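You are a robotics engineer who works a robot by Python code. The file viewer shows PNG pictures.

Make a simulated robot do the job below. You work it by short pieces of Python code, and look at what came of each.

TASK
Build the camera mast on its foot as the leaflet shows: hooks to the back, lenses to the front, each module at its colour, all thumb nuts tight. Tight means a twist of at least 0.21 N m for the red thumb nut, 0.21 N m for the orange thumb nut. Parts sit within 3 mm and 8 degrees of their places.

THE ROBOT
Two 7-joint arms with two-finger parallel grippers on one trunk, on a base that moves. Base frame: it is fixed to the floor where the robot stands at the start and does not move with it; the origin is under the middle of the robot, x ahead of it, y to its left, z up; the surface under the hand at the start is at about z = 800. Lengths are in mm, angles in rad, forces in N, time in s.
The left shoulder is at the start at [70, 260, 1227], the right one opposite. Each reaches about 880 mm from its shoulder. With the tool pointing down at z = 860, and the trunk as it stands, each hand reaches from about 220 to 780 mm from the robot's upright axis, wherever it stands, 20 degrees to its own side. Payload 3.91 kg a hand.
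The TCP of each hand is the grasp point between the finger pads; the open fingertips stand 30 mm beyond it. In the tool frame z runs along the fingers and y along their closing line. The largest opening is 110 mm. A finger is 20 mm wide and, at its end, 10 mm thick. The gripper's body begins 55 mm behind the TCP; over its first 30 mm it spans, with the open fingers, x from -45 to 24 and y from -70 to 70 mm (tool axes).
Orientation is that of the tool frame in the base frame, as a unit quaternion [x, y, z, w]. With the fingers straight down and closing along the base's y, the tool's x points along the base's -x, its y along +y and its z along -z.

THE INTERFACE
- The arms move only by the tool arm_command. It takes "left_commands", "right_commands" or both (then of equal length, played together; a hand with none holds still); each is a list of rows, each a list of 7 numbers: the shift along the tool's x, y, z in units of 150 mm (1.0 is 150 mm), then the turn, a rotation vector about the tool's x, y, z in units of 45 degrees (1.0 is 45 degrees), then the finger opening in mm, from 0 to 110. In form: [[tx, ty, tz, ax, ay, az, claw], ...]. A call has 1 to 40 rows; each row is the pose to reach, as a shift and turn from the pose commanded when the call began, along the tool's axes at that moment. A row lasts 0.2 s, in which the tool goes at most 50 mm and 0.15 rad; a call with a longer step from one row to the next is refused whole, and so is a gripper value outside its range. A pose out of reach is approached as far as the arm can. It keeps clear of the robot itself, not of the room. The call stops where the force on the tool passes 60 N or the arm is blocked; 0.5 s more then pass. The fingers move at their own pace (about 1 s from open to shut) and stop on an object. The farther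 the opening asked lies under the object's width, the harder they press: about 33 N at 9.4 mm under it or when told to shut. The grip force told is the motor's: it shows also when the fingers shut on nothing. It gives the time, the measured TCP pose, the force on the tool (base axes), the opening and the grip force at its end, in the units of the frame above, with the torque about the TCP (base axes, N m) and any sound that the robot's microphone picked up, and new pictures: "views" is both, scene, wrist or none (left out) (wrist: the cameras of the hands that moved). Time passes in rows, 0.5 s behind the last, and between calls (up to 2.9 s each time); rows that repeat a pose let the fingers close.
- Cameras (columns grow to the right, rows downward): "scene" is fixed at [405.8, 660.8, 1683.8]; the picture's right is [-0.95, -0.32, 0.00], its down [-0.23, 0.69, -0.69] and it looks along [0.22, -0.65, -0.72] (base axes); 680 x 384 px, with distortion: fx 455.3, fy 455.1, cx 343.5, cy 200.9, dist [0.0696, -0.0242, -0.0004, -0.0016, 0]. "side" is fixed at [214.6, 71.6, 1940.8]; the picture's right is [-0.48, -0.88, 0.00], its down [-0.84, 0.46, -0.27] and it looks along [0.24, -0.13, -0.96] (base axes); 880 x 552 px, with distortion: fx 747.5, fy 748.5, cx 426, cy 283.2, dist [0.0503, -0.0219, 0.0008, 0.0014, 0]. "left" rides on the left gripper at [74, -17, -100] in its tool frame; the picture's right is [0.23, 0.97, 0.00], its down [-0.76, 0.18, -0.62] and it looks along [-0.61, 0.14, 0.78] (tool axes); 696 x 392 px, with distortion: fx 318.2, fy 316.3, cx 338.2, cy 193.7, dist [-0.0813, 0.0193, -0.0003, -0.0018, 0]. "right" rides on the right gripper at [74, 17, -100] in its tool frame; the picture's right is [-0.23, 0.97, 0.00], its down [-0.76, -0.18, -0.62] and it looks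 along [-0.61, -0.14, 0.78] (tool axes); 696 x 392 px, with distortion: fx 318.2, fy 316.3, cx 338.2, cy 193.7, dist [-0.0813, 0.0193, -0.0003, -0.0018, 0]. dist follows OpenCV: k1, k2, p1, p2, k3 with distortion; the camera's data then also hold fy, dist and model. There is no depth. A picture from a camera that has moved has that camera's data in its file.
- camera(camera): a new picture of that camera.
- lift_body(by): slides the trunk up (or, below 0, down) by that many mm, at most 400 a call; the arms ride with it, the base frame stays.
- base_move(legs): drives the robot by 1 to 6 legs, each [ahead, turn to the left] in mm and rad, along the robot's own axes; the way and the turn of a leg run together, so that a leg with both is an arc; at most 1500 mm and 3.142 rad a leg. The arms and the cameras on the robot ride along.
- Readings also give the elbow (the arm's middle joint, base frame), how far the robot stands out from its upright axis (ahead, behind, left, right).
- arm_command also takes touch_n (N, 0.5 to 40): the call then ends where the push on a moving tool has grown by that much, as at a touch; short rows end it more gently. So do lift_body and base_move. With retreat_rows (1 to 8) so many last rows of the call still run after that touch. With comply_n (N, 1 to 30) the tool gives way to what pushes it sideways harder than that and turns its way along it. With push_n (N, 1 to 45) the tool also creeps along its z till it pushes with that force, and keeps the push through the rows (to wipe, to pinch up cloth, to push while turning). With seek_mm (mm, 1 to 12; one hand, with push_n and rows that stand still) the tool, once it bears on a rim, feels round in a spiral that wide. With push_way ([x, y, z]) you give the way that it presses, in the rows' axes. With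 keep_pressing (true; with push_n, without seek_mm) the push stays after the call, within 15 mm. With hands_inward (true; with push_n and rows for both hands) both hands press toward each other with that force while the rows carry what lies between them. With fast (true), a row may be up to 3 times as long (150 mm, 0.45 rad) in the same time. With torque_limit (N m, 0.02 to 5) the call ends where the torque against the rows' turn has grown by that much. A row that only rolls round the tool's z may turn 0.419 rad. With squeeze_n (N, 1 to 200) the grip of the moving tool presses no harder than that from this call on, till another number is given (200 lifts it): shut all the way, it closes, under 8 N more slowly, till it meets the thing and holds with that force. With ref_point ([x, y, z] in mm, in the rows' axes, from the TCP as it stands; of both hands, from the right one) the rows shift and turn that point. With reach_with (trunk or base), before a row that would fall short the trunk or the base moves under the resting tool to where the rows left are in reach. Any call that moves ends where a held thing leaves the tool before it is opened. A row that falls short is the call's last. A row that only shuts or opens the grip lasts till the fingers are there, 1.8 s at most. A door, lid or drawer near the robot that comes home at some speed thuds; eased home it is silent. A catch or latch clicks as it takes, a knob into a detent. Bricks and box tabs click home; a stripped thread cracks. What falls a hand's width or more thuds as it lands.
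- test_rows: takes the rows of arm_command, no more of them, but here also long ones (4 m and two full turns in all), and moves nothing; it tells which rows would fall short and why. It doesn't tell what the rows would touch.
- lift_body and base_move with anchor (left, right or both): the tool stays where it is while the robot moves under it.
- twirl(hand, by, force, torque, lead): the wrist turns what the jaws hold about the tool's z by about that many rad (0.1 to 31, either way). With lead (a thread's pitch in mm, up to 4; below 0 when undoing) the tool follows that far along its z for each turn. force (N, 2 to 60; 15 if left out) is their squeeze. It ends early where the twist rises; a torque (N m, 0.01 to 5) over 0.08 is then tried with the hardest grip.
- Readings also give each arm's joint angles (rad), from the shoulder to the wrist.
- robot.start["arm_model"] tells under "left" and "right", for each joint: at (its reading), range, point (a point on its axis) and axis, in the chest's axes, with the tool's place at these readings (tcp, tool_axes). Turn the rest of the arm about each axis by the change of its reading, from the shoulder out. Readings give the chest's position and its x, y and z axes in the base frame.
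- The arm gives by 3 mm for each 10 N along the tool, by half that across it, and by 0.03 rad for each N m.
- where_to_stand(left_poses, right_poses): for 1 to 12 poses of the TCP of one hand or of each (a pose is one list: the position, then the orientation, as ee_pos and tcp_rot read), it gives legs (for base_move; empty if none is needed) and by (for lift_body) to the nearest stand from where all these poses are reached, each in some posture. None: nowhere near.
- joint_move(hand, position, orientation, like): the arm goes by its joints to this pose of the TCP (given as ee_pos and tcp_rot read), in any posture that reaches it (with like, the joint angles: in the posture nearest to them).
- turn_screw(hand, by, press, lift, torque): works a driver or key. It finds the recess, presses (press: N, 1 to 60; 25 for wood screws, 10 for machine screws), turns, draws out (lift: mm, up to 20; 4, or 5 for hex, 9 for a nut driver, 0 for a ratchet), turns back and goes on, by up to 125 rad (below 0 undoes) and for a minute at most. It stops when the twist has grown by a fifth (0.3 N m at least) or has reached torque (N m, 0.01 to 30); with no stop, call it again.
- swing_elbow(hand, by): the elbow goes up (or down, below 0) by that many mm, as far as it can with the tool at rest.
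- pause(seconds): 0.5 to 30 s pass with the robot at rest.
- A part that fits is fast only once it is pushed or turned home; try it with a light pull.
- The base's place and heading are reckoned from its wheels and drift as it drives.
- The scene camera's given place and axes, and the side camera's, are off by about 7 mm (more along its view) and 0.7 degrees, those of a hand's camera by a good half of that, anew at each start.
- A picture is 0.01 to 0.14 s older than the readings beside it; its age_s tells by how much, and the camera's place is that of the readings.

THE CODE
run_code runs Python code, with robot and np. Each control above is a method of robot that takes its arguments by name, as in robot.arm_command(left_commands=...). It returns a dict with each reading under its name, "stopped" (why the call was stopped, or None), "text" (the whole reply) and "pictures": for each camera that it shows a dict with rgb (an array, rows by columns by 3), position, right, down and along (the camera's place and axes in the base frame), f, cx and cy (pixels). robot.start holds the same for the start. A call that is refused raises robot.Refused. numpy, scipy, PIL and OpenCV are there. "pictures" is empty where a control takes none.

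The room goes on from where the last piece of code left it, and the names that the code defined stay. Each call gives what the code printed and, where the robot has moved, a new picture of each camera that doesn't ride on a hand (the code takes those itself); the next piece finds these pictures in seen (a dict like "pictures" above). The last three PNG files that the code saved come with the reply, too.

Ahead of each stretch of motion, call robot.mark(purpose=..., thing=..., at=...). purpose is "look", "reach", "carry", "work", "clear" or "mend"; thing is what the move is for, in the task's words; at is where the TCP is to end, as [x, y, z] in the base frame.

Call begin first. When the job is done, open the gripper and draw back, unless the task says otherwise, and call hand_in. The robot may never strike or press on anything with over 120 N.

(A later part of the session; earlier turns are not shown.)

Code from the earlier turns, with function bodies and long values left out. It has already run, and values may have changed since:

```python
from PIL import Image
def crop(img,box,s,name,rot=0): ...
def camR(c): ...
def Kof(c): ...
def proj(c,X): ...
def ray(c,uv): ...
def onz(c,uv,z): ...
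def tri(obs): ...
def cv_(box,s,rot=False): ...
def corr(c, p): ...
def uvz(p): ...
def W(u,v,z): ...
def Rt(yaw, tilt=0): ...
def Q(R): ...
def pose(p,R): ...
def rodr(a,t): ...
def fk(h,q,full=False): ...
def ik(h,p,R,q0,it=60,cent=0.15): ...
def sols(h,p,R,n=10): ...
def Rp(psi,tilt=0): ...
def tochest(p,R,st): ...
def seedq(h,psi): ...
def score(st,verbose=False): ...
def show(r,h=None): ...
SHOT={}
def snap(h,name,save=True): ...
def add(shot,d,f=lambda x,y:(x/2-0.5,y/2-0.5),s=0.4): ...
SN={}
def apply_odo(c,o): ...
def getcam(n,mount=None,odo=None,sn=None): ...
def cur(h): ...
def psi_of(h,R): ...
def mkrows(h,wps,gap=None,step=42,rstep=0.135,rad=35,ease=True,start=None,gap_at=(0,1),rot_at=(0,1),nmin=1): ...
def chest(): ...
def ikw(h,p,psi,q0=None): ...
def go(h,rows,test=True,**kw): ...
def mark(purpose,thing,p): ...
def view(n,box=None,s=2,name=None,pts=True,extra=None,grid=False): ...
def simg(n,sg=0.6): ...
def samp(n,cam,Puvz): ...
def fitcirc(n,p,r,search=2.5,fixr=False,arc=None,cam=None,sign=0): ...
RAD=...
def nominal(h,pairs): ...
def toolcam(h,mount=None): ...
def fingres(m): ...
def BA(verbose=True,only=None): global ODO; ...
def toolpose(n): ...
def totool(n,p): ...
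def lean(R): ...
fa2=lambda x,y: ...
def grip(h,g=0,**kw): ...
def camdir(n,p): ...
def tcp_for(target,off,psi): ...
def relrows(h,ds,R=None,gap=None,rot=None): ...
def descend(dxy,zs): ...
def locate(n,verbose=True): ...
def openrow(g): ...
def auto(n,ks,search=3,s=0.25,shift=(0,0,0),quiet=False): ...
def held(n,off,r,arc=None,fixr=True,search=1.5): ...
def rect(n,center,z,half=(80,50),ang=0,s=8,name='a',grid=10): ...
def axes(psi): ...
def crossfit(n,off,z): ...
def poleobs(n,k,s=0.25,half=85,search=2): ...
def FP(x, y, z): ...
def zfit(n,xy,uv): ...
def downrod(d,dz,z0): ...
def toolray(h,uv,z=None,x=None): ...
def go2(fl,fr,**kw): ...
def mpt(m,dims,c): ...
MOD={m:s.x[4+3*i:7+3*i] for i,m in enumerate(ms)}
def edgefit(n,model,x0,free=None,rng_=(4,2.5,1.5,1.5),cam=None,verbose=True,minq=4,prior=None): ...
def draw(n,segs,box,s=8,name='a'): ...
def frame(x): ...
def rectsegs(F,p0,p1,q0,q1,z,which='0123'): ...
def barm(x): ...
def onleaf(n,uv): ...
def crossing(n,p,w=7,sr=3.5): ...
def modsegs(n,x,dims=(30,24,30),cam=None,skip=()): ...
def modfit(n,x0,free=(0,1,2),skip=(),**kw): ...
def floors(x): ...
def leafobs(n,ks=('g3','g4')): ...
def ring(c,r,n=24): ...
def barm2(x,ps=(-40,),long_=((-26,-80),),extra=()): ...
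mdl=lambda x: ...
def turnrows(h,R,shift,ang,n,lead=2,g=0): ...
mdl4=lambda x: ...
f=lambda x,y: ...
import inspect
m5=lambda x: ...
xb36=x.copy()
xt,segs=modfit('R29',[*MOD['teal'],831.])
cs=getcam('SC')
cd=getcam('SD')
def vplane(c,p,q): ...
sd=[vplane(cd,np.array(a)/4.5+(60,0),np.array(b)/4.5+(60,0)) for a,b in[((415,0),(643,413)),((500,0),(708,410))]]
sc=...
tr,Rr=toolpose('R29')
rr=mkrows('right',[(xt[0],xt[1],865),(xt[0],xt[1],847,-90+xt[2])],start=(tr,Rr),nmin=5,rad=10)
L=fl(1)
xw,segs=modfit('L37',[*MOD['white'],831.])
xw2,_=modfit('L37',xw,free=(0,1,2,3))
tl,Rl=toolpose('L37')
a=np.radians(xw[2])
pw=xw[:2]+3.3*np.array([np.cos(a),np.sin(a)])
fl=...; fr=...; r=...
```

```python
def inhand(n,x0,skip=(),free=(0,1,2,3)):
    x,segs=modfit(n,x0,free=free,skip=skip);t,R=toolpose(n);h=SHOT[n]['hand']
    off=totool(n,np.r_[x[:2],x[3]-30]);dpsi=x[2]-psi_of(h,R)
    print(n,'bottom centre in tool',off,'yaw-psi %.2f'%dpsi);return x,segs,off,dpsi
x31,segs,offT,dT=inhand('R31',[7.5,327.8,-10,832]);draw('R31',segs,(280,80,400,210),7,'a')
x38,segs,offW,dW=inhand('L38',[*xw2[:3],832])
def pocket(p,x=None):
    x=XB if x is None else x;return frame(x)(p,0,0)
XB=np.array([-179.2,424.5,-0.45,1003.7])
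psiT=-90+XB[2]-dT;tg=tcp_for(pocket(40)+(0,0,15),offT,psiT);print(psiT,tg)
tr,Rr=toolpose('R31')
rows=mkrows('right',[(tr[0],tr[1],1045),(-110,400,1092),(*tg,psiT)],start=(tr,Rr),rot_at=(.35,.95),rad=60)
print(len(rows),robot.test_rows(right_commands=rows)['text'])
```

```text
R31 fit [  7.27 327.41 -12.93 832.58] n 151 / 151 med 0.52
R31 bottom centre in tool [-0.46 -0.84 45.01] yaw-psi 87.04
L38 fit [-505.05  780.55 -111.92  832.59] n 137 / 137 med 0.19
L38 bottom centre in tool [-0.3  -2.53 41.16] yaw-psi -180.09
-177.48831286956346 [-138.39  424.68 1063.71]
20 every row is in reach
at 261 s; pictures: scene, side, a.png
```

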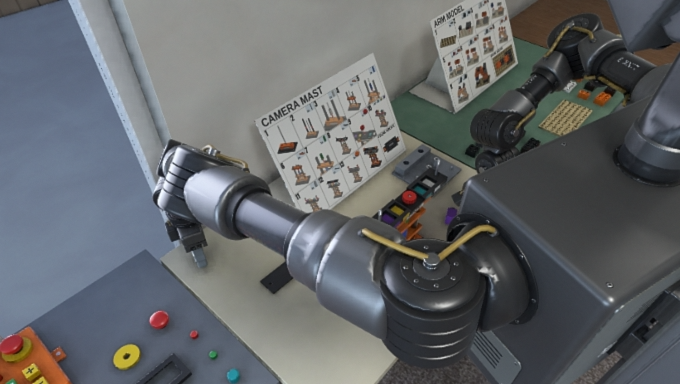

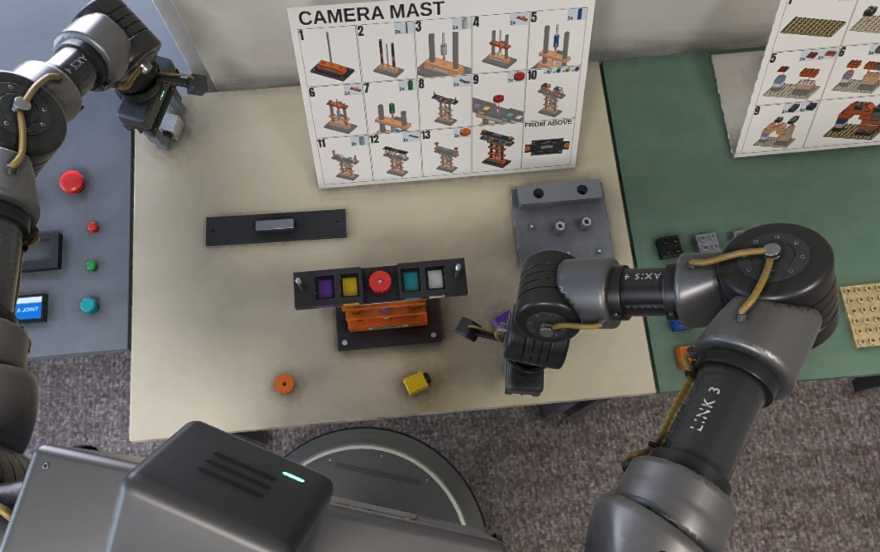

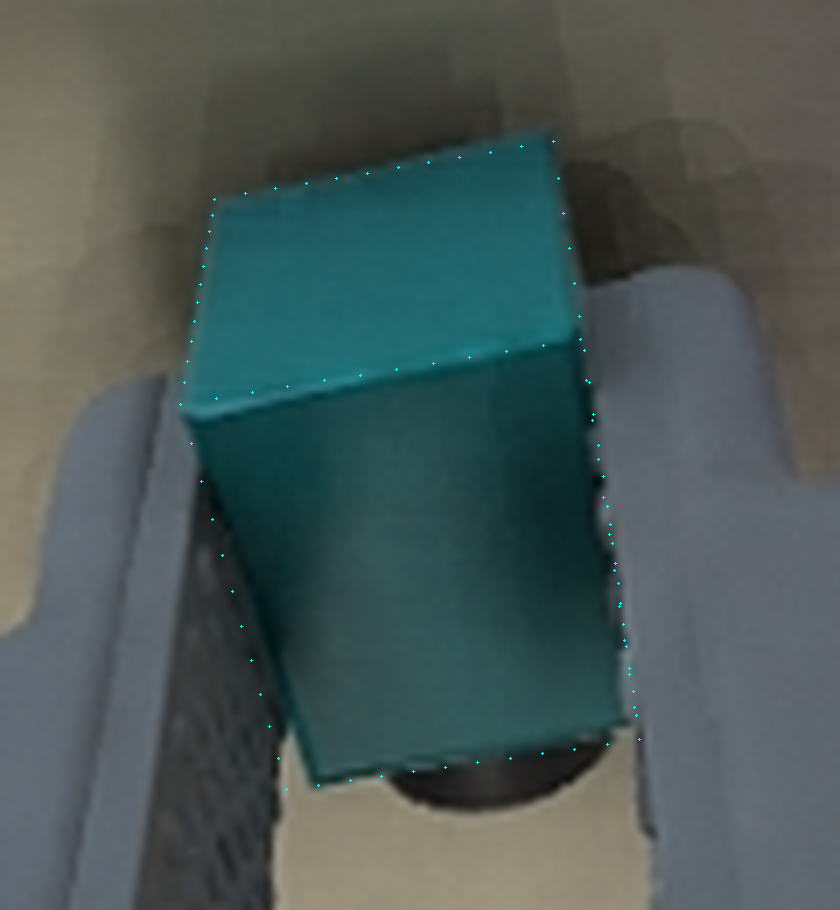

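```python
print([s[0] for s in modsegs('R31',x31)])
sk=[s[0] for s in modsegs('R31',x31) if s[0][:2] in('t0','b0') or s[0].startswith('v1') or s[0].startswith('v+1')]
print(sk)
x31,segs,offT,dT=inhand('R31',[7.5,327.8,-10,832],skip=sk);draw('R31',segs,(280,80,400,210),7,'a')
```

```text
['t-10', 'b-10', 't0-1', 'v-1-1', 'v-1+1', 't+10', 't0+1']
['t0-1', 't0+1']
R31 fit [  7.27 327.39 -12.98 832.59] n 106 / 106 med 0.46
R31 bottom centre in tool [-0.46 -0.85 45.  ] yaw-psi 86.99
at 261 s; pictures: a.png
```

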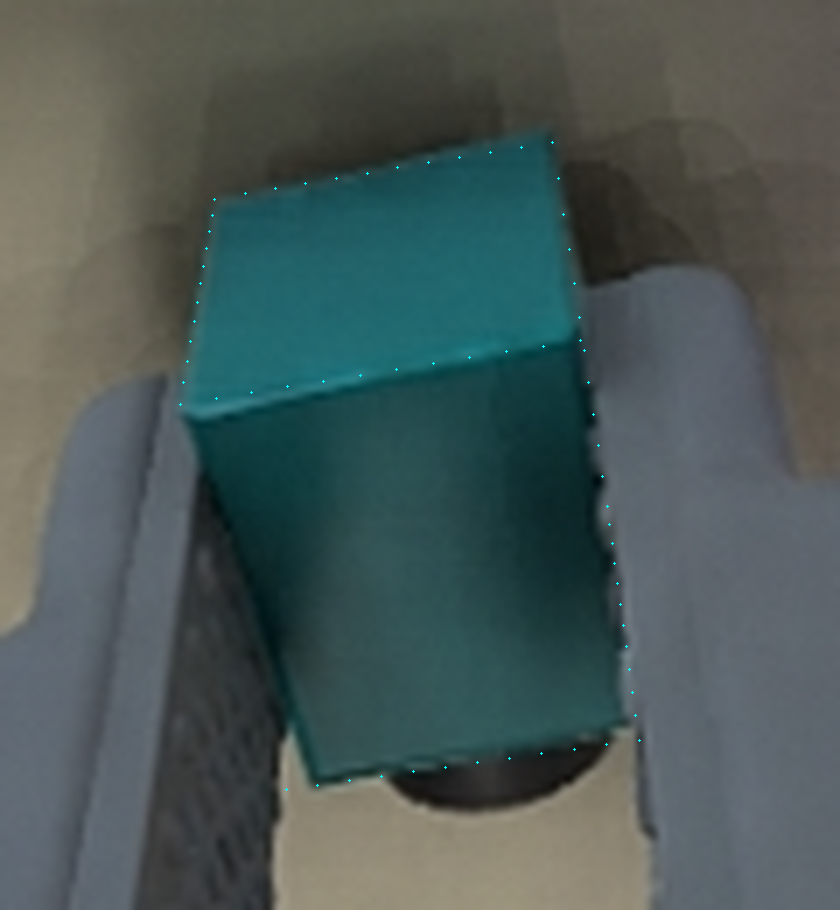

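```python
SKS=('t0-1','t0+1','b0-1','b0+1','v+1-1','v+1+1')
x31,segs,offT,dT=inhand('R31',[7.5,327.8,-10,832],skip=SKS);draw('R31',segs+[(s[1],s[2]) for s in modsegs('R31',x31) if s[0][:2]=='t0'],(280,80,400,210),7,'a')
x30,segs,o_,d_=inhand('R30',[7.5,327.5,-10,832],skip=('b0-1','b0+1','v+1-1','v+1+1'));draw('R30',segs,(280,80,400,210),7,'b')
```

```text
R31 fit [  7.06 328.09  -9.9  832.67] n 72 / 72 med 0.25
R31 bottom centre in tool [-0.13 -0.2  44.91] yaw-psi 90.07
R30 fit [  6.64 327.52  -9.78 832.41] n 117 / 117 med 0.19
R30 bottom centre in tool [ 0.39 -0.79 45.28] yaw-psi 90.16
at 261 s; pictures: a.png, b.png
```

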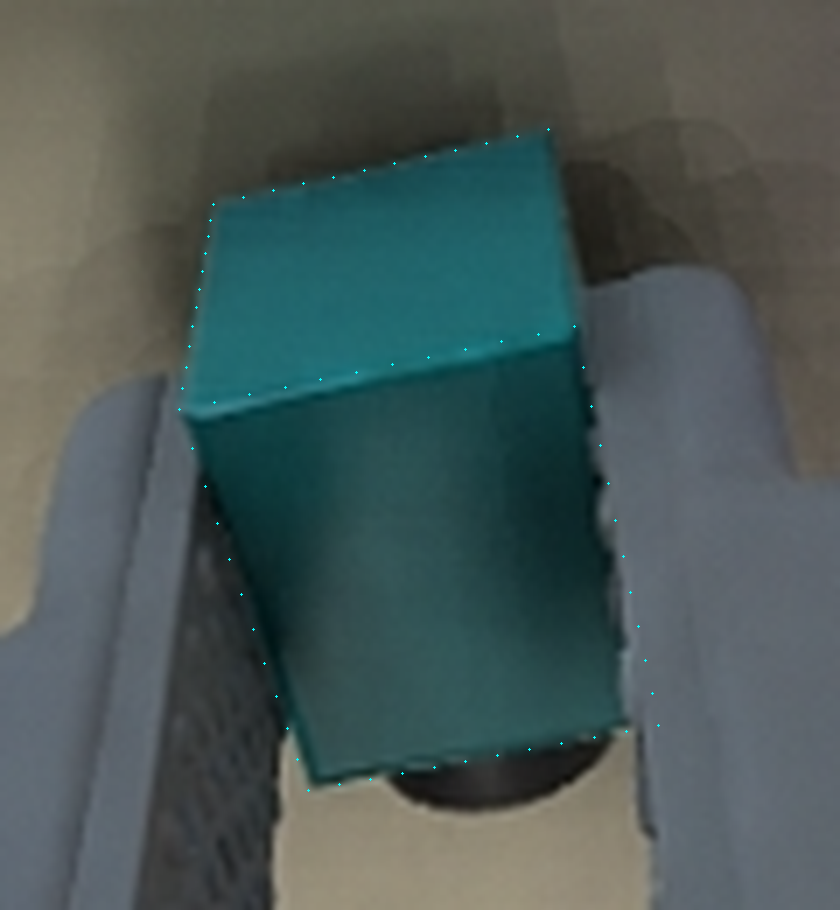

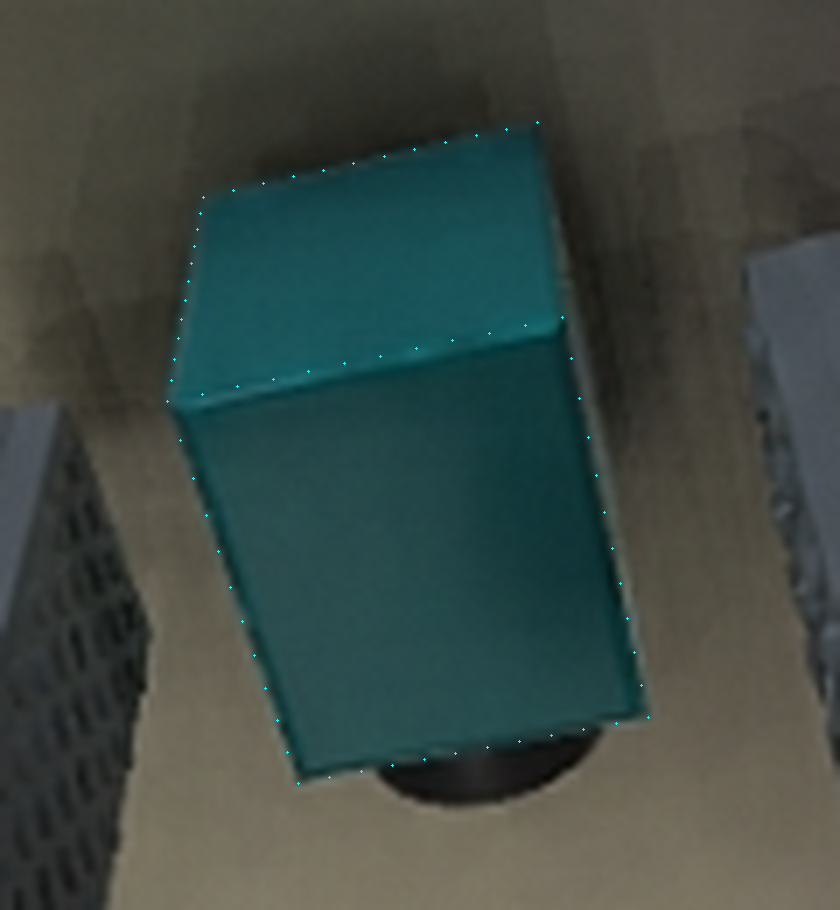

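```python
offT=np.array([0.1,-0.1,45.3]);dT=90.1
psiT=-90+XB[2]-dT;tg=tcp_for(pocket(40)+(0,0,13),offT,psiT);print(psiT,tg)
tr,Rr=toolpose('R31')
mark('carry','teal module',tg)
fr=lambda n:mkrows('right',[(tr[0],tr[1],1045),(-110,400,1092),(*tg,psiT)],start=(tr,Rr),rot_at=(.35,.95),rad=60,nmin=n)
fl=lambda n:[[0,0,0,0,0,0,0.]]*n
r=go2(fl,fr)
snap('right','R32',False);snap('left','L39',False)
view('R32',None,2,'a');view('L39',(200,60,520,330),3,'b')
```

```text
-180.55 [-139.1   424.08 1062.  ]
t=265.0 stopped=None
 left: uvz=[-504.95  778.35  842.8 ] psi=68.08 lean=[0.24 0.09] F=[-0.8   0.29  0.4 ] tq=[-0.01, 0.06, -0.04] gap=35.7 gf=32.3 q=[1.45, 0.431, -2.328, 0.756, -0.867, 0.466, -2.672]
 right: uvz=[-138.51  423.33 1061.3 ] psi=179.47 lean=[-0.25  0.06] F=[ 0.45 -0.01  1.1 ] tq=[-0.01, -0.01, -0.02] gap=23.1 gf=32.7 q=[1.93, 0.086, -1.873, 2.035, -1.168, 0.201, 0.068]
 extra={"left joints allow a turn about the tool's z of": [0.524, -6.283], "right joints allow a turn about the tool's z of": [2.967, -3.142]}
at 265 s; pictures: scene, side, a.png, b.png
```

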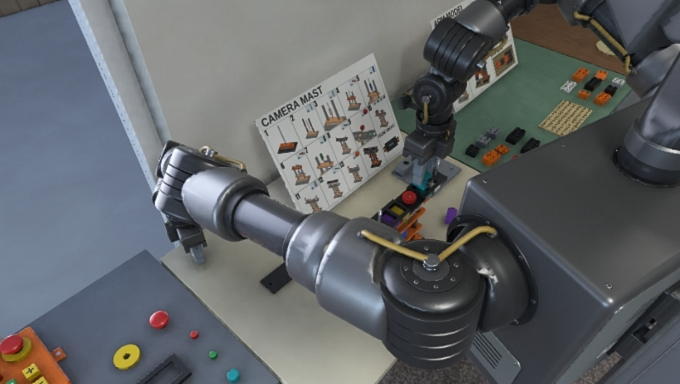

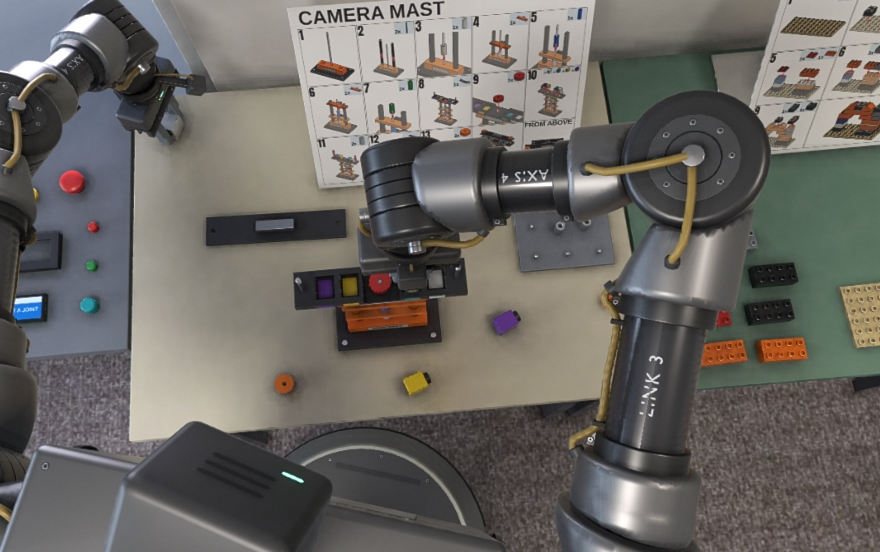

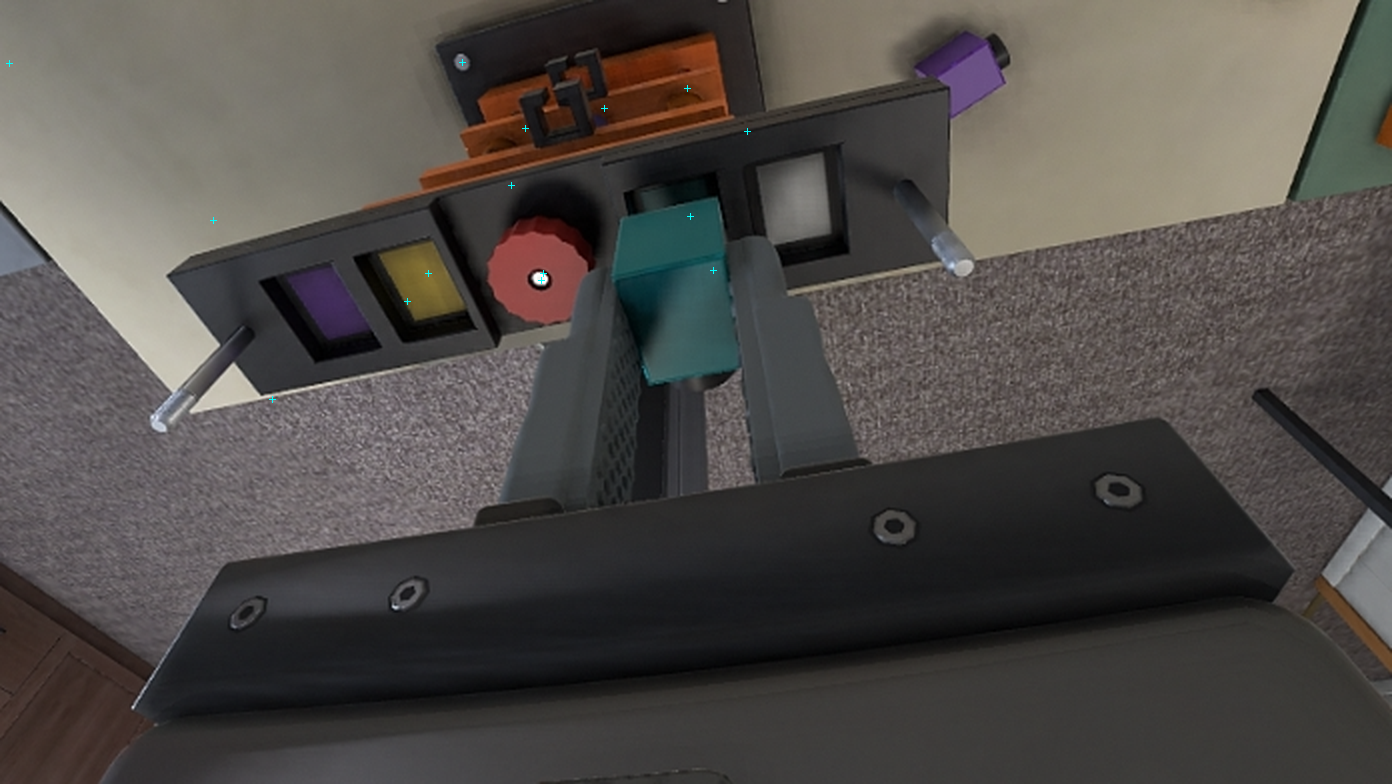

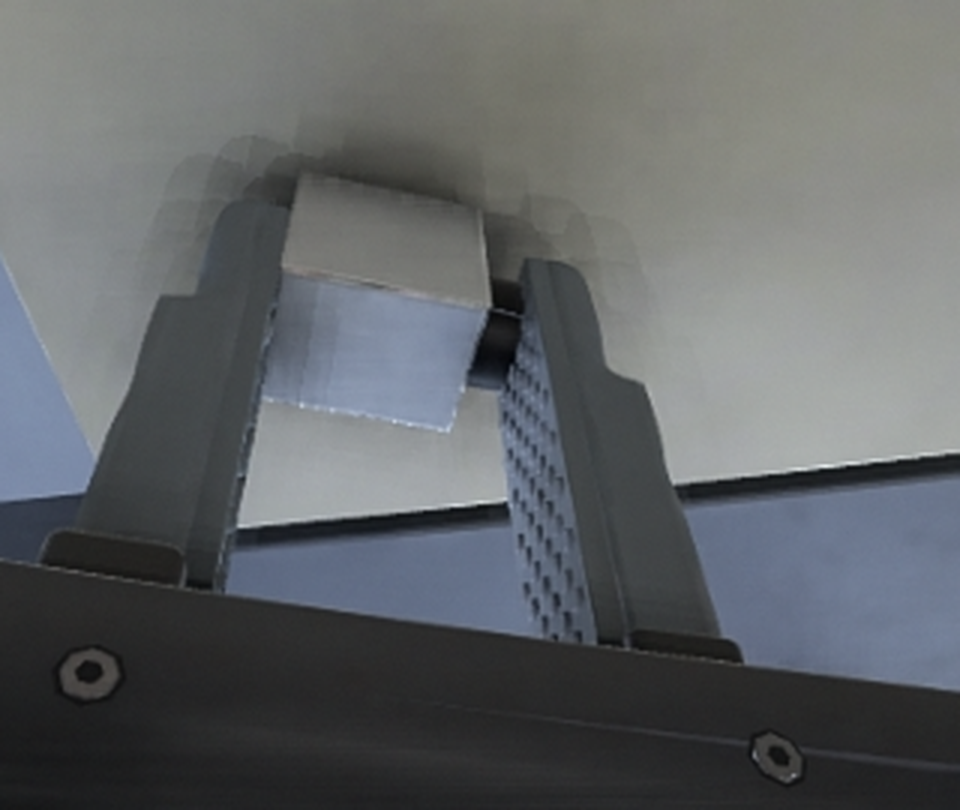

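```python
n='R32';RAD['rodtop']=RAD.get('rodtop',2.2)
auto(n,['scrBL'])
t,R=locate(n)
m6=lambda x:barm2(x,ps=(-72,-40),long_=(),extra=[((72+12.7,-15.6,0),(72+12.7,15.6,0)),((72-12.7,15.6,0),(72+12.7,15.6,0)),((72-12.7,15.6,0),(72-12.7,-2,0)),((68,-15.6,0),(72+12.7,-15.6,0)),((40-12.7,15.6,0),(40+12.7,15.6,0))])
x=edgefit(n,m6,XB,[0,1,2,3]);draw(n,m6(x),(70,30,500,230),3.2,'a')
xh,segs,o_,d_=inhand(n,[*(t+uvz(R@offT))[:2],psi_of('right',R)+90,t[2]-15.3],skip=SKS)
pk=pocket(40,x);print('pocket',pk,'in tool',totool(n,pk),'bottom',t+uvz(R@offT))
draw(n,segs+m6(x)[-1:]+rectsegs(frame(x),40-12.7,40+12.7,-15.6,15.6,0),(280,70,400,210),7,'b')
```

```text
R32 scrBL d [-0.35  0.37] r 3.88 q 9.8 [462.03  62.26] 
R32 res [[0.0, 0.0]] tool [-139.52  423.83 1061.21] [-0.29  0.04] -180.44
R32 fit [-179.93  424.56   -0.85 1003.12] n 224 / 224 med 0.29
R32 fit [-139.72  424.11  -90.07 1046.73] n 73 / 73 med 0.17
R32 bottom centre in tool [ 0.25  0.02 44.48] yaw-psi 90.37
pocket [-139.93  423.97 1003.12] in tool [ 0.1  -0.12 58.08] bottom [-139.84  423.96 1015.91]
at 265 s; pictures: a.png, b.png
```

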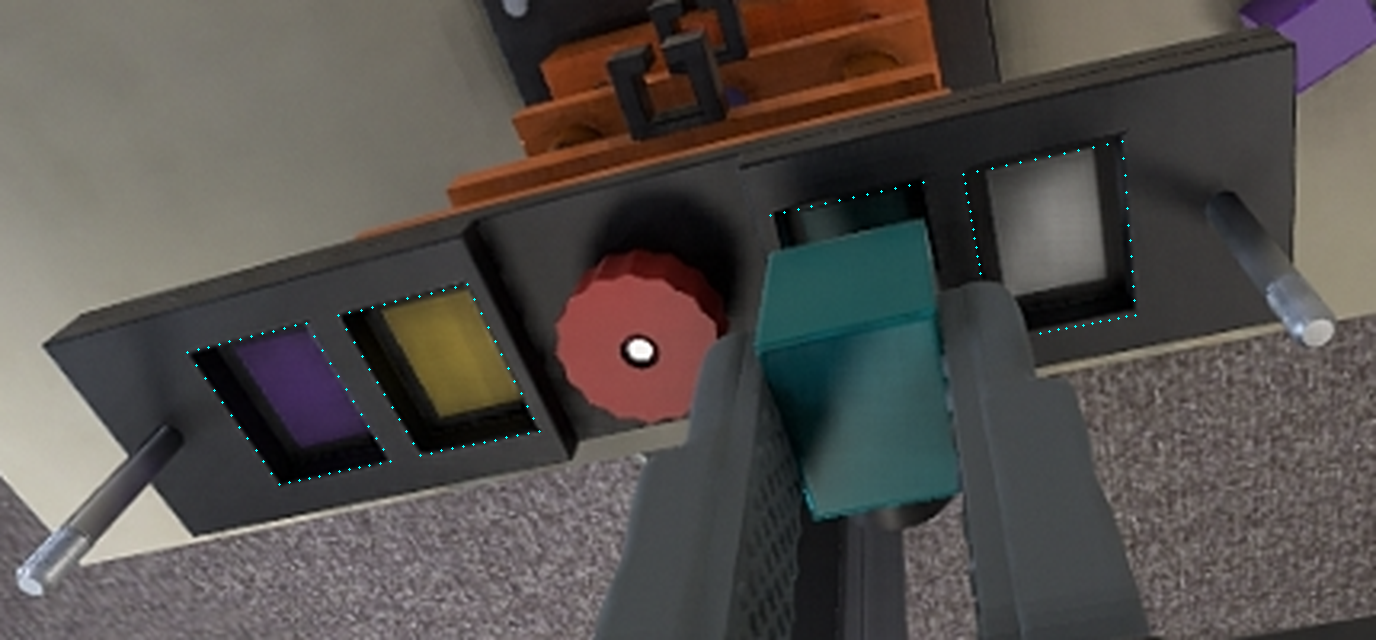

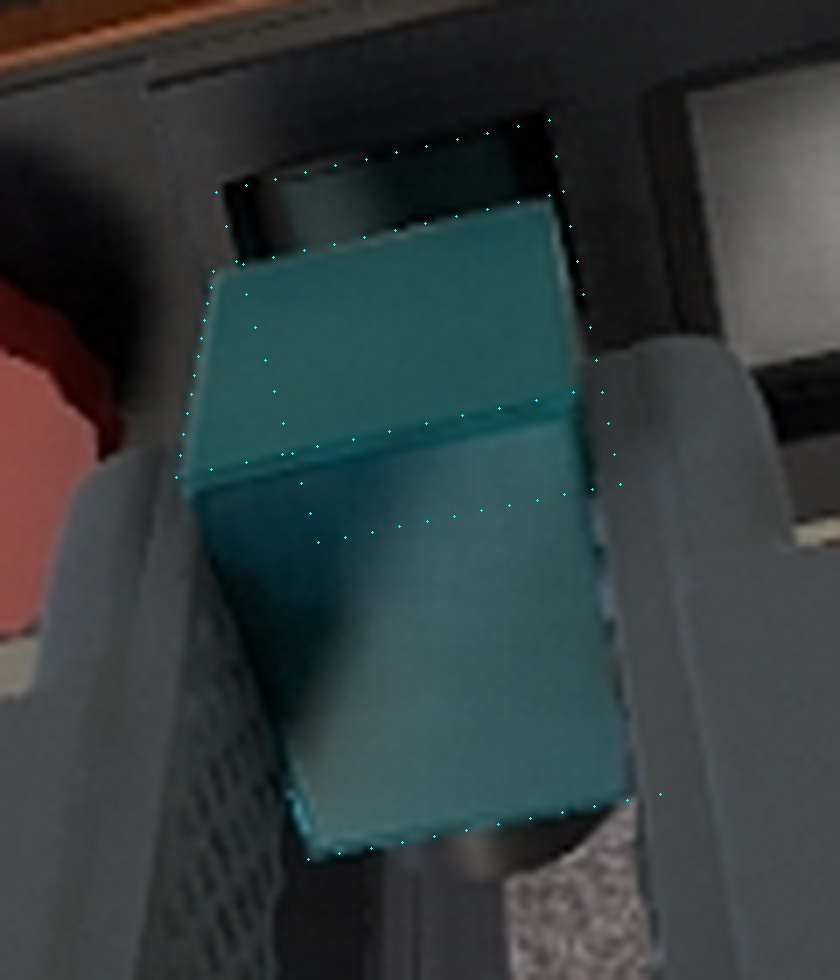

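```python
mark('carry','teal module',(-139.6,423.8,1041))
rows=relrows('right',[(0,0,-d) for d in(5,10,13,16,19,21,23)],R,rot=(0,0,-0.45))
r=go('right',rows,touch_n=7)
snap('right','R33',False);view('R33',(200,60,520,260),4,'a',pts=False)
n='R33';auto(n,['scrBL']);t,R=locate(n)
m7=lambda x:barm2(x,ps=(-72,-40),long_=(),extra=[((72+12.7,-15.6,0),(72+12.7,15.6,0)),((72-12.7,15.6,0),(72+12.7,15.6,0))])
x=edgefit(n,m7,x,[0,1,2,3]);print('pocket in tool',totool(n,pocket(40,x)))
```

```text
t=266.6 stopped=stopped in row 6 (right hand): the force on the tool changed by as much as was asked; the commanded pose now lies on the row's line, as far along as the tool got
 right: uvz=[-139.84  424.04 1049.8 ] psi=179.13 lean=[-0.3   0.29] F=[0.44 1.42 0.5 ] tq=[-0.04, -0.02, 0.03] gap=23.1 gf=33.2 q=[1.901, 0.082, -1.887, 2.03, -1.166, 0.168, 0.072]
 extra={"right joints allow a turn about the tool's z of": [2.967, -3.142], 'stopped in row 6 (right hand)': "the force on the tool changed by as much as was asked; the commanded pose now lies on the row's line, as far along as the tool got"}
["right joints allow a turn about the tool's z of: [2.967, -3.142]", "stopped in row 6 (right hand): the force on the tool changed by as much as was asked; the commanded pose now lies on the row's line, as far along as the tool got"]
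R33 scrBL d [-0.28 -0.49] r 3.92 q 9.9 [454.11  70.63] 
R33 res [[0.0, -0.0]] tool [-138.65  423.47 1048.21] [-0.33  0.19] -180.93
R33 fit [-179.78  424.32   -0.83 1002.84] n 186 / 188 med 0.20
pocket in tool [ 0.11 -0.88 45.37]
at 267 s; pictures: scene, side, a.png
```

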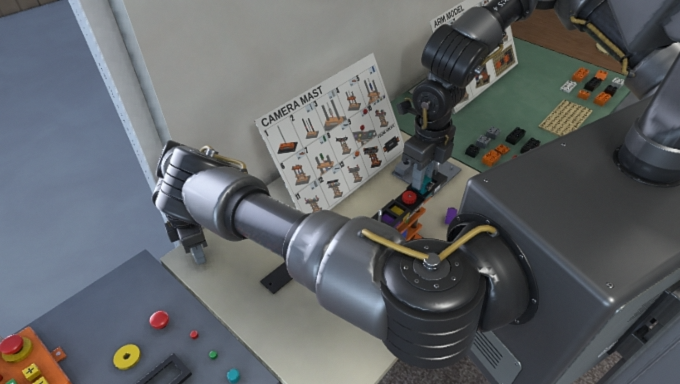

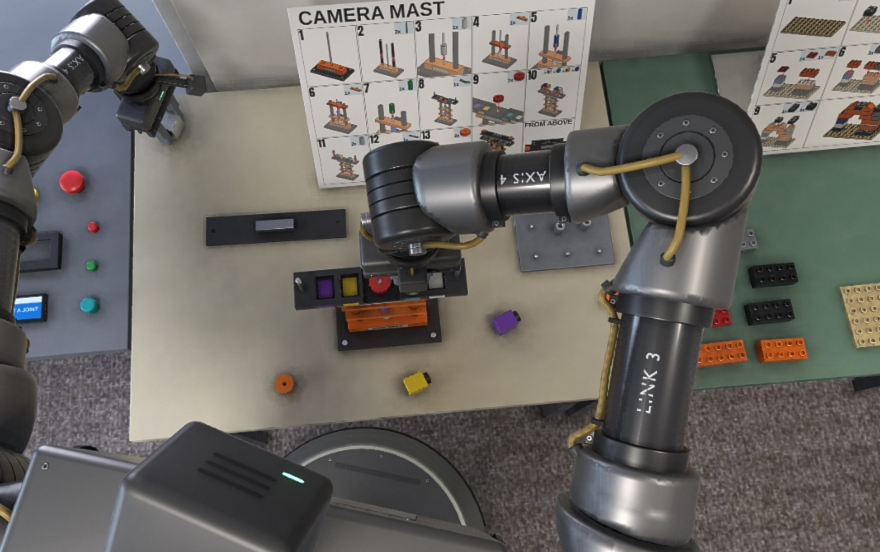

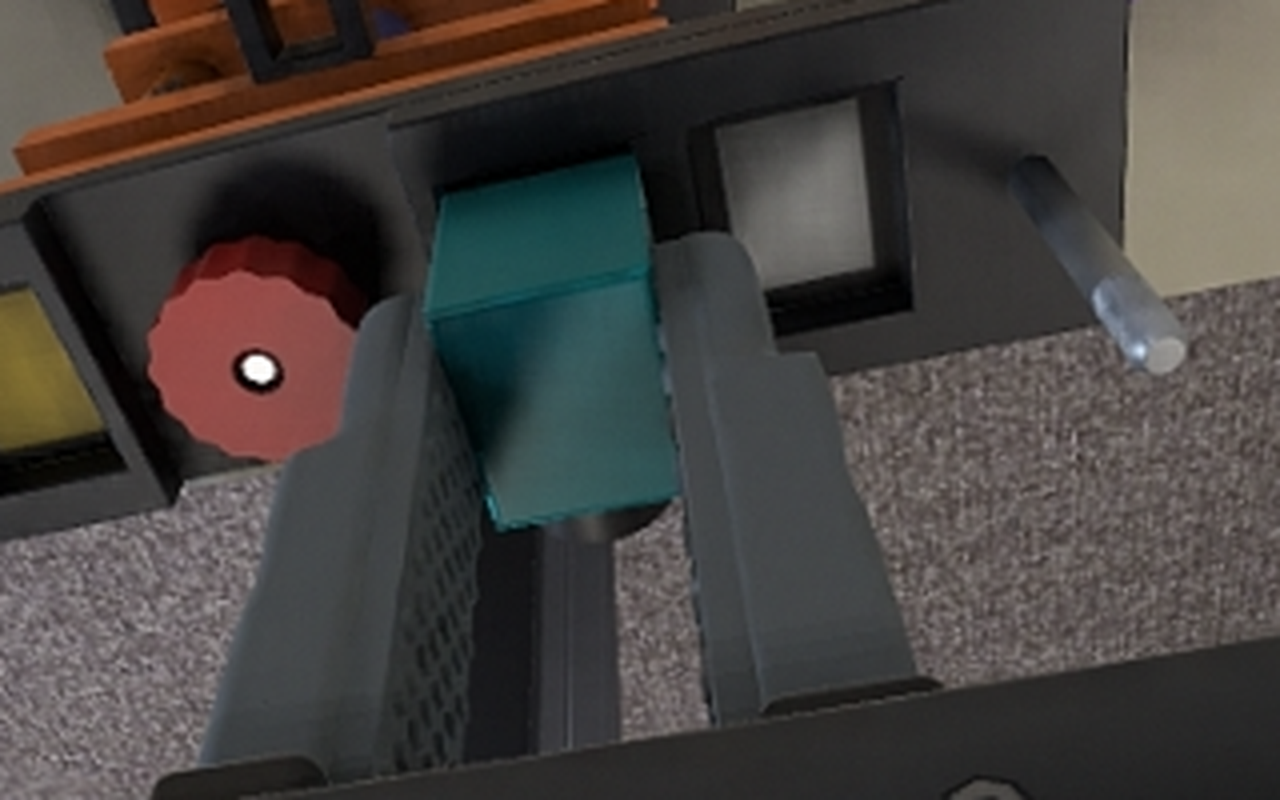

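```python
xh,segs,o_,d_=inhand(n,[*(t+uvz(R@offT))[:2],psi_of('right',R)+90,t[2]-15.3],skip=SKS)
im=SHOT[n]['rgb'].copy()
box=(295,80,405,150)
g=(np.clip((im/255.)**0.55*1.25,0,1)*255).astype('uint8');SHOT['tmp']=dict(SHOT[n]);SHOT['tmp']['rgb']=g;SN['tmp']=SN[n]
draw('tmp',rectsegs(frame(x),40-12.7,40+12.7,-15.6,15.6,0)+rectsegs(frame(x),72-12.7,72+12.7,-15.6,15.6,0),box,12,'a')
Image.fromarray(g).crop(box).resize((1320,840),Image.BICUBIC).save('b.png')
print(axes(-180.9))
```

```text
R33 fit [-138.92  423.52  -90.3  1033.31] n 73 / 73 med 0.23
R33 bottom centre in tool [-0.1  -0.01 44.9 ] yaw-psi 90.64
(array([0.02, 1.  , 0.  ]), array([ 1.  , -0.02,  0.  ]))
at 267 s; pictures: a.png, b.png
```

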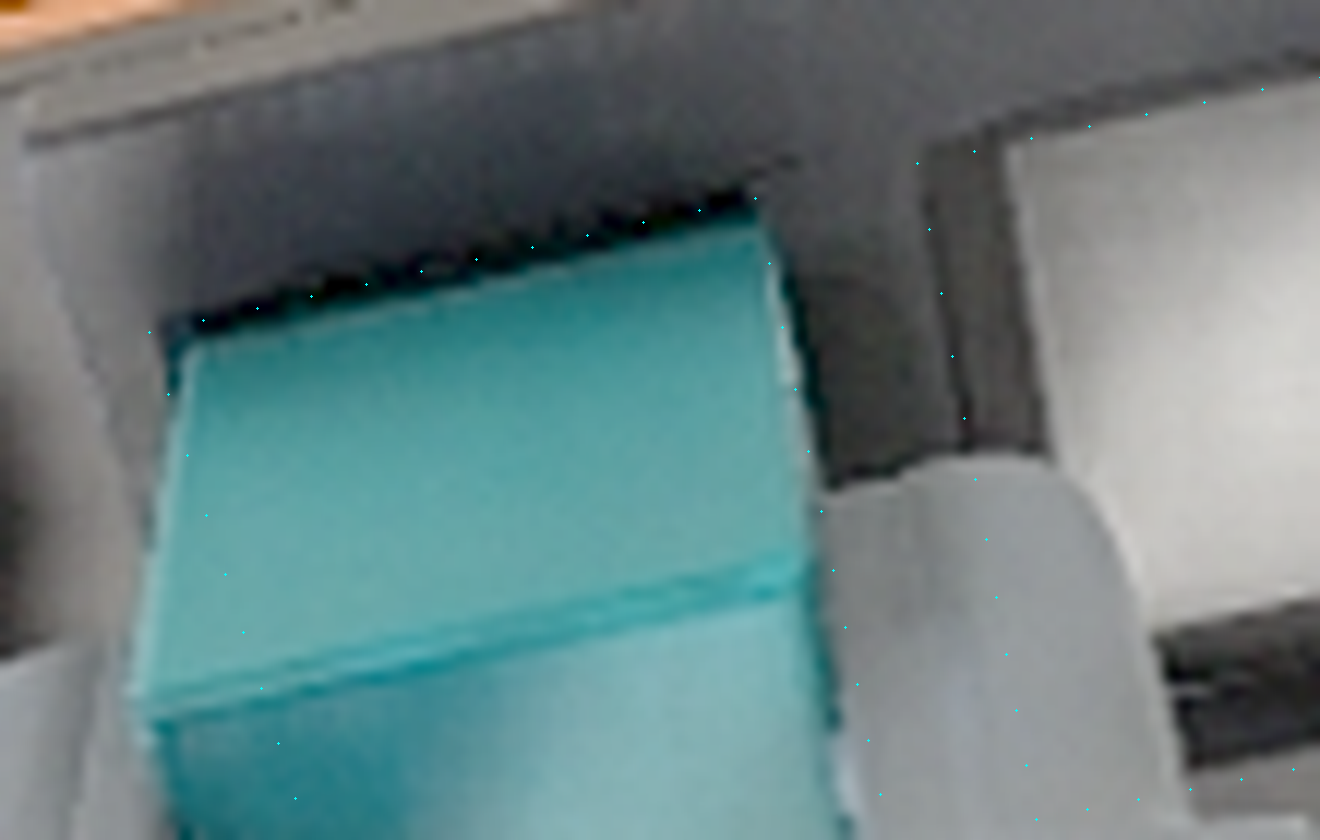

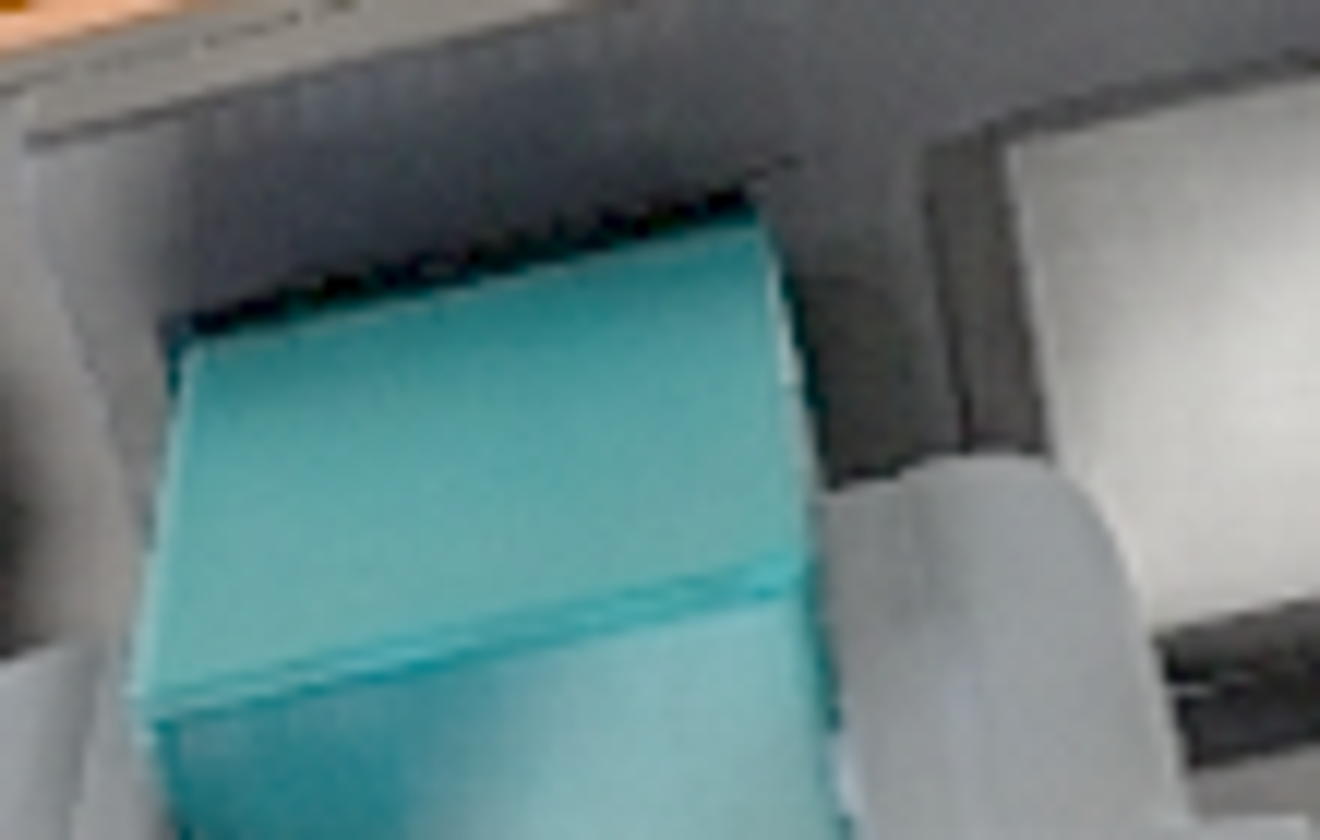

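```python
def bright(n,gam=.5,k=1.3):
    g=(np.clip((SHOT[n]['rgb']/255.)**gam*k,0,1)*255).astype('uint8');SHOT['tmp']=dict(SHOT[n]);SHOT['tmp']['rgb']=g
    if n in SN: SN['tmp']=SN[n]
    else: SN.pop('tmp',None)
    return 'tmp'
allp=lambda x,a=12.7,b=15.6:sum([rectsegs(frame(x),p-a,p+a,-b,b,0) for p in(-72,-40,40,72)],[])
draw(bright('R33'),allp(x),(100,100,250,200),9,'a')
draw(bright('R33'),allp(x),(360,60,460,160),9,'b')
draw(bright('L36'),allp(xb36),(350,10,530,160),7,'c')
```

```text
at 267 s; pictures: a.png, b.png, c.png
```

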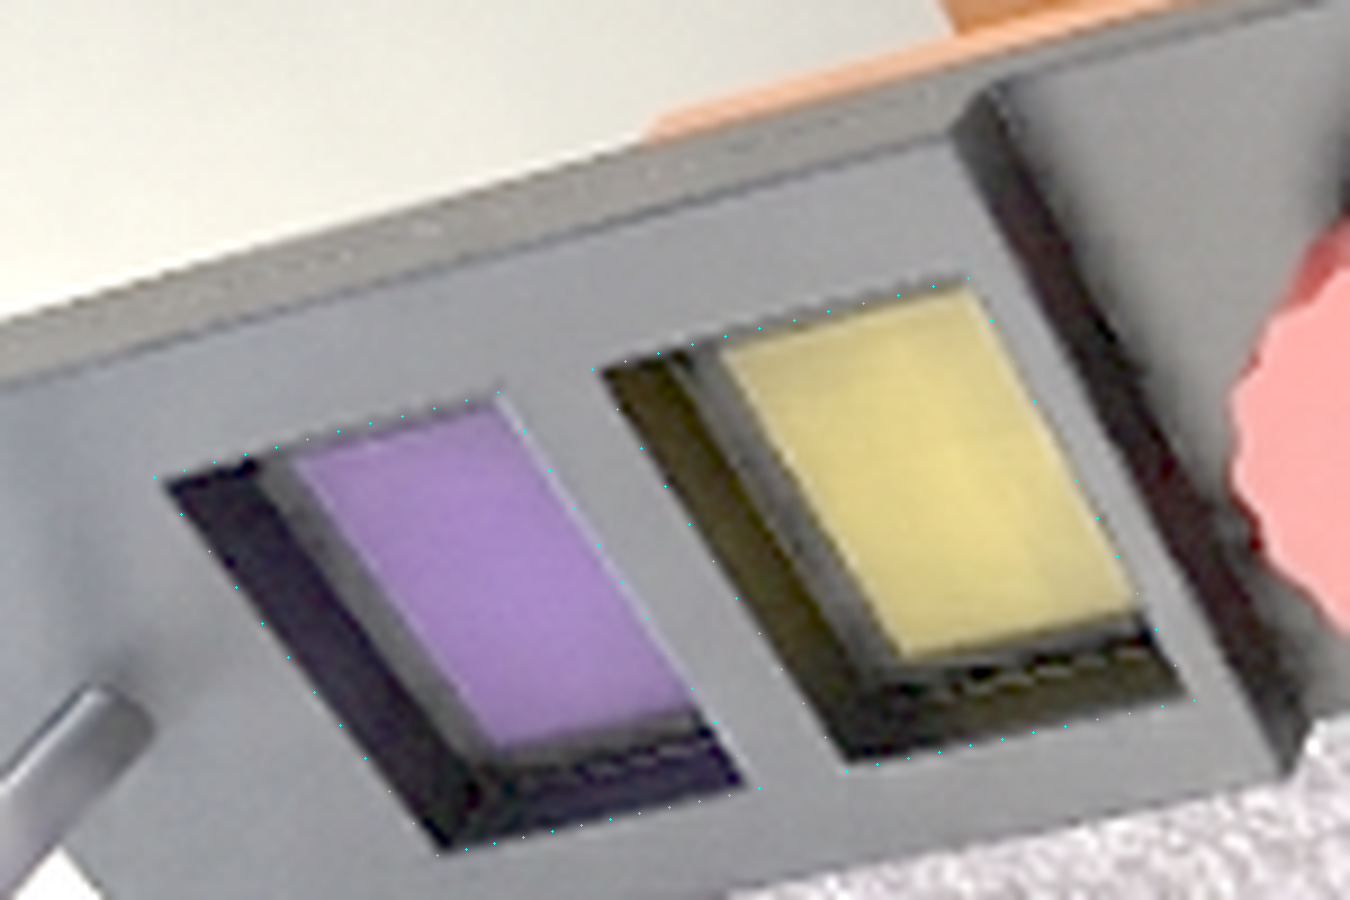

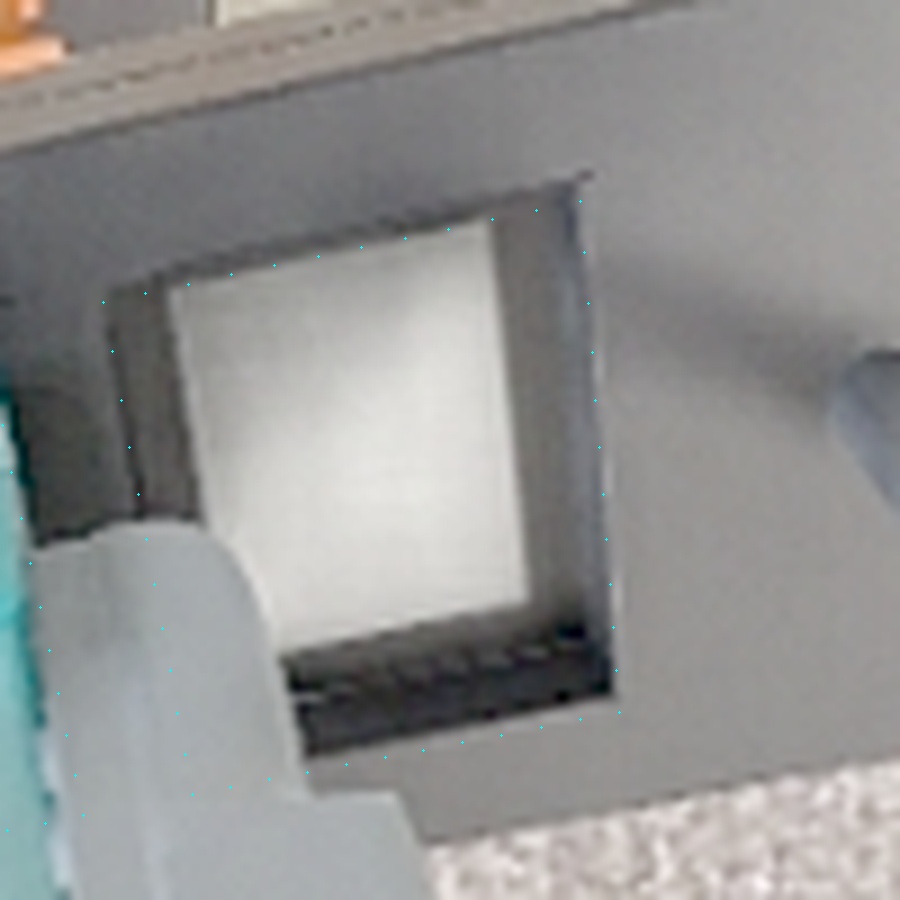

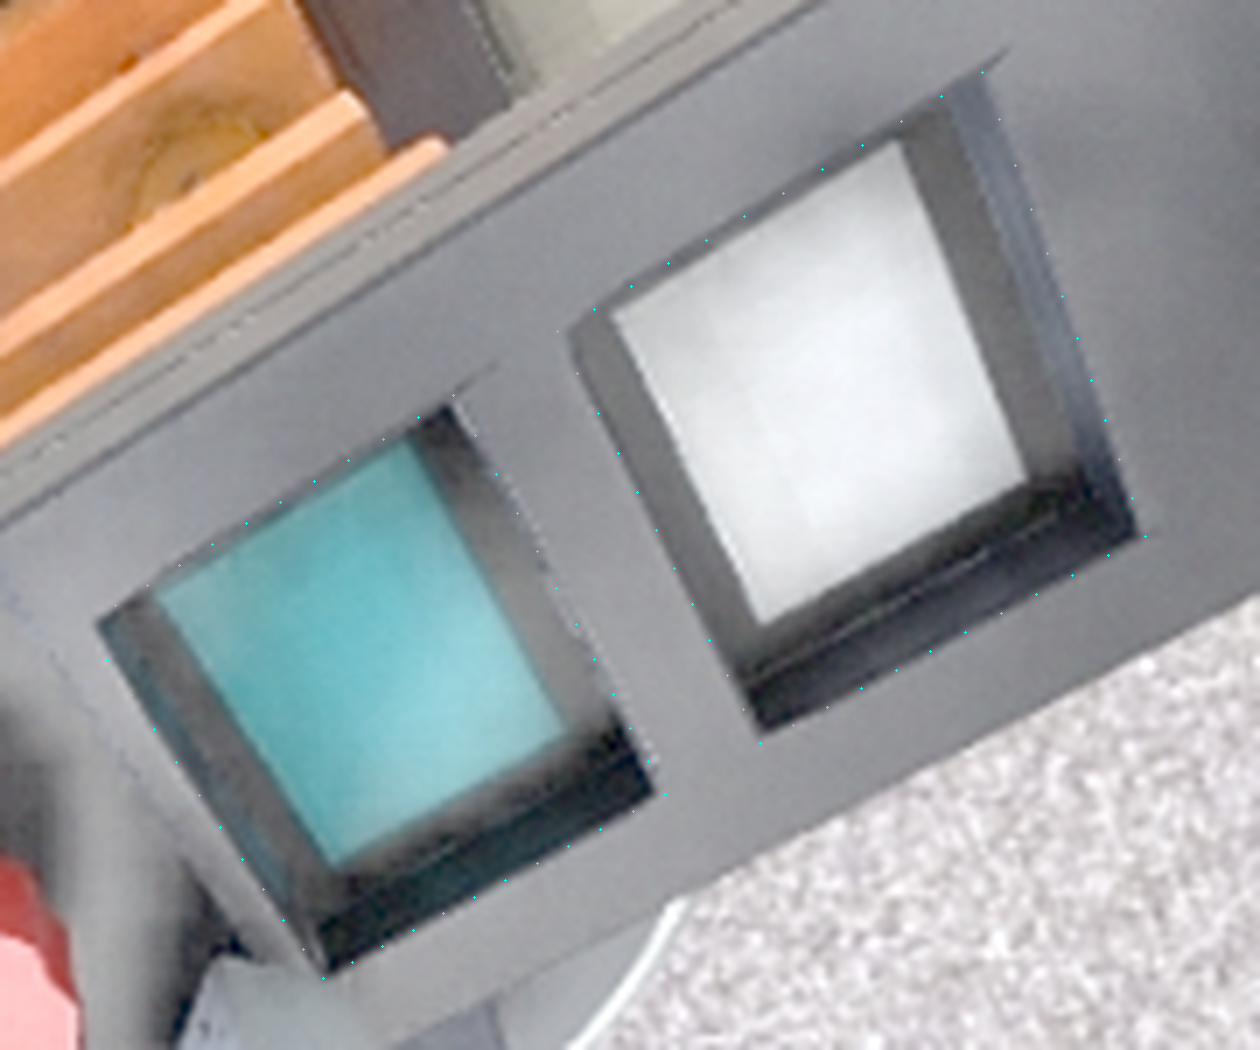

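```python
def E(*segs): return lambda x:[(frame(x)(*a,0),frame(x)(*b,0)) for a,b in segs]
a_,b_=12.6,15.6
m8=E(((-72-a_,-b_),(-72+a_,-b_)),((-40-a_,-b_),(-40+a_,-b_)),((-72-a_,-b_),(-72-a_,b_)),((-40-a_,-b_),(-40-a_,b_)),((-72+a_,-b_),(-72+a_,b_)),((-40+a_,-b_),(-40+a_,b_)),
 ((70,-b_),(72+a_,-b_)),((72+a_,-b_),(72+a_,0)),((40-a_,b_),(40+a_,b_)),((-72-a_,b_),(-80,b_)),((-40-a_,b_),(-47,b_)),((72-a_,b_),(72-a_,0)))
tm=bright('R33')
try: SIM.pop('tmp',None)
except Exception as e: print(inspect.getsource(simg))
x=edgefit(tm,m8,[-179.8,424.8,-.4,1002.8],[0,1,2,3],rng_=(1.5,1,1,1))
draw(tm,allp(x),(100,60,460,200),3.9,'a');draw(tm,allp(x),(295,70,460,160),8,'b')
print('pocket',pocket(40,x),'in tool',totool(n,pocket(40,x)))
```

```text
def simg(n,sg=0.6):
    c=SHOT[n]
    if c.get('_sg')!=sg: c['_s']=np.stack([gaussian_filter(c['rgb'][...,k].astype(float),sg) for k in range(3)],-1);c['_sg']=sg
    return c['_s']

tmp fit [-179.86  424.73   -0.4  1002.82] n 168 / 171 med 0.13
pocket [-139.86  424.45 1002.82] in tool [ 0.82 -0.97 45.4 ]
at 267 s; pictures: a.png, b.png
```

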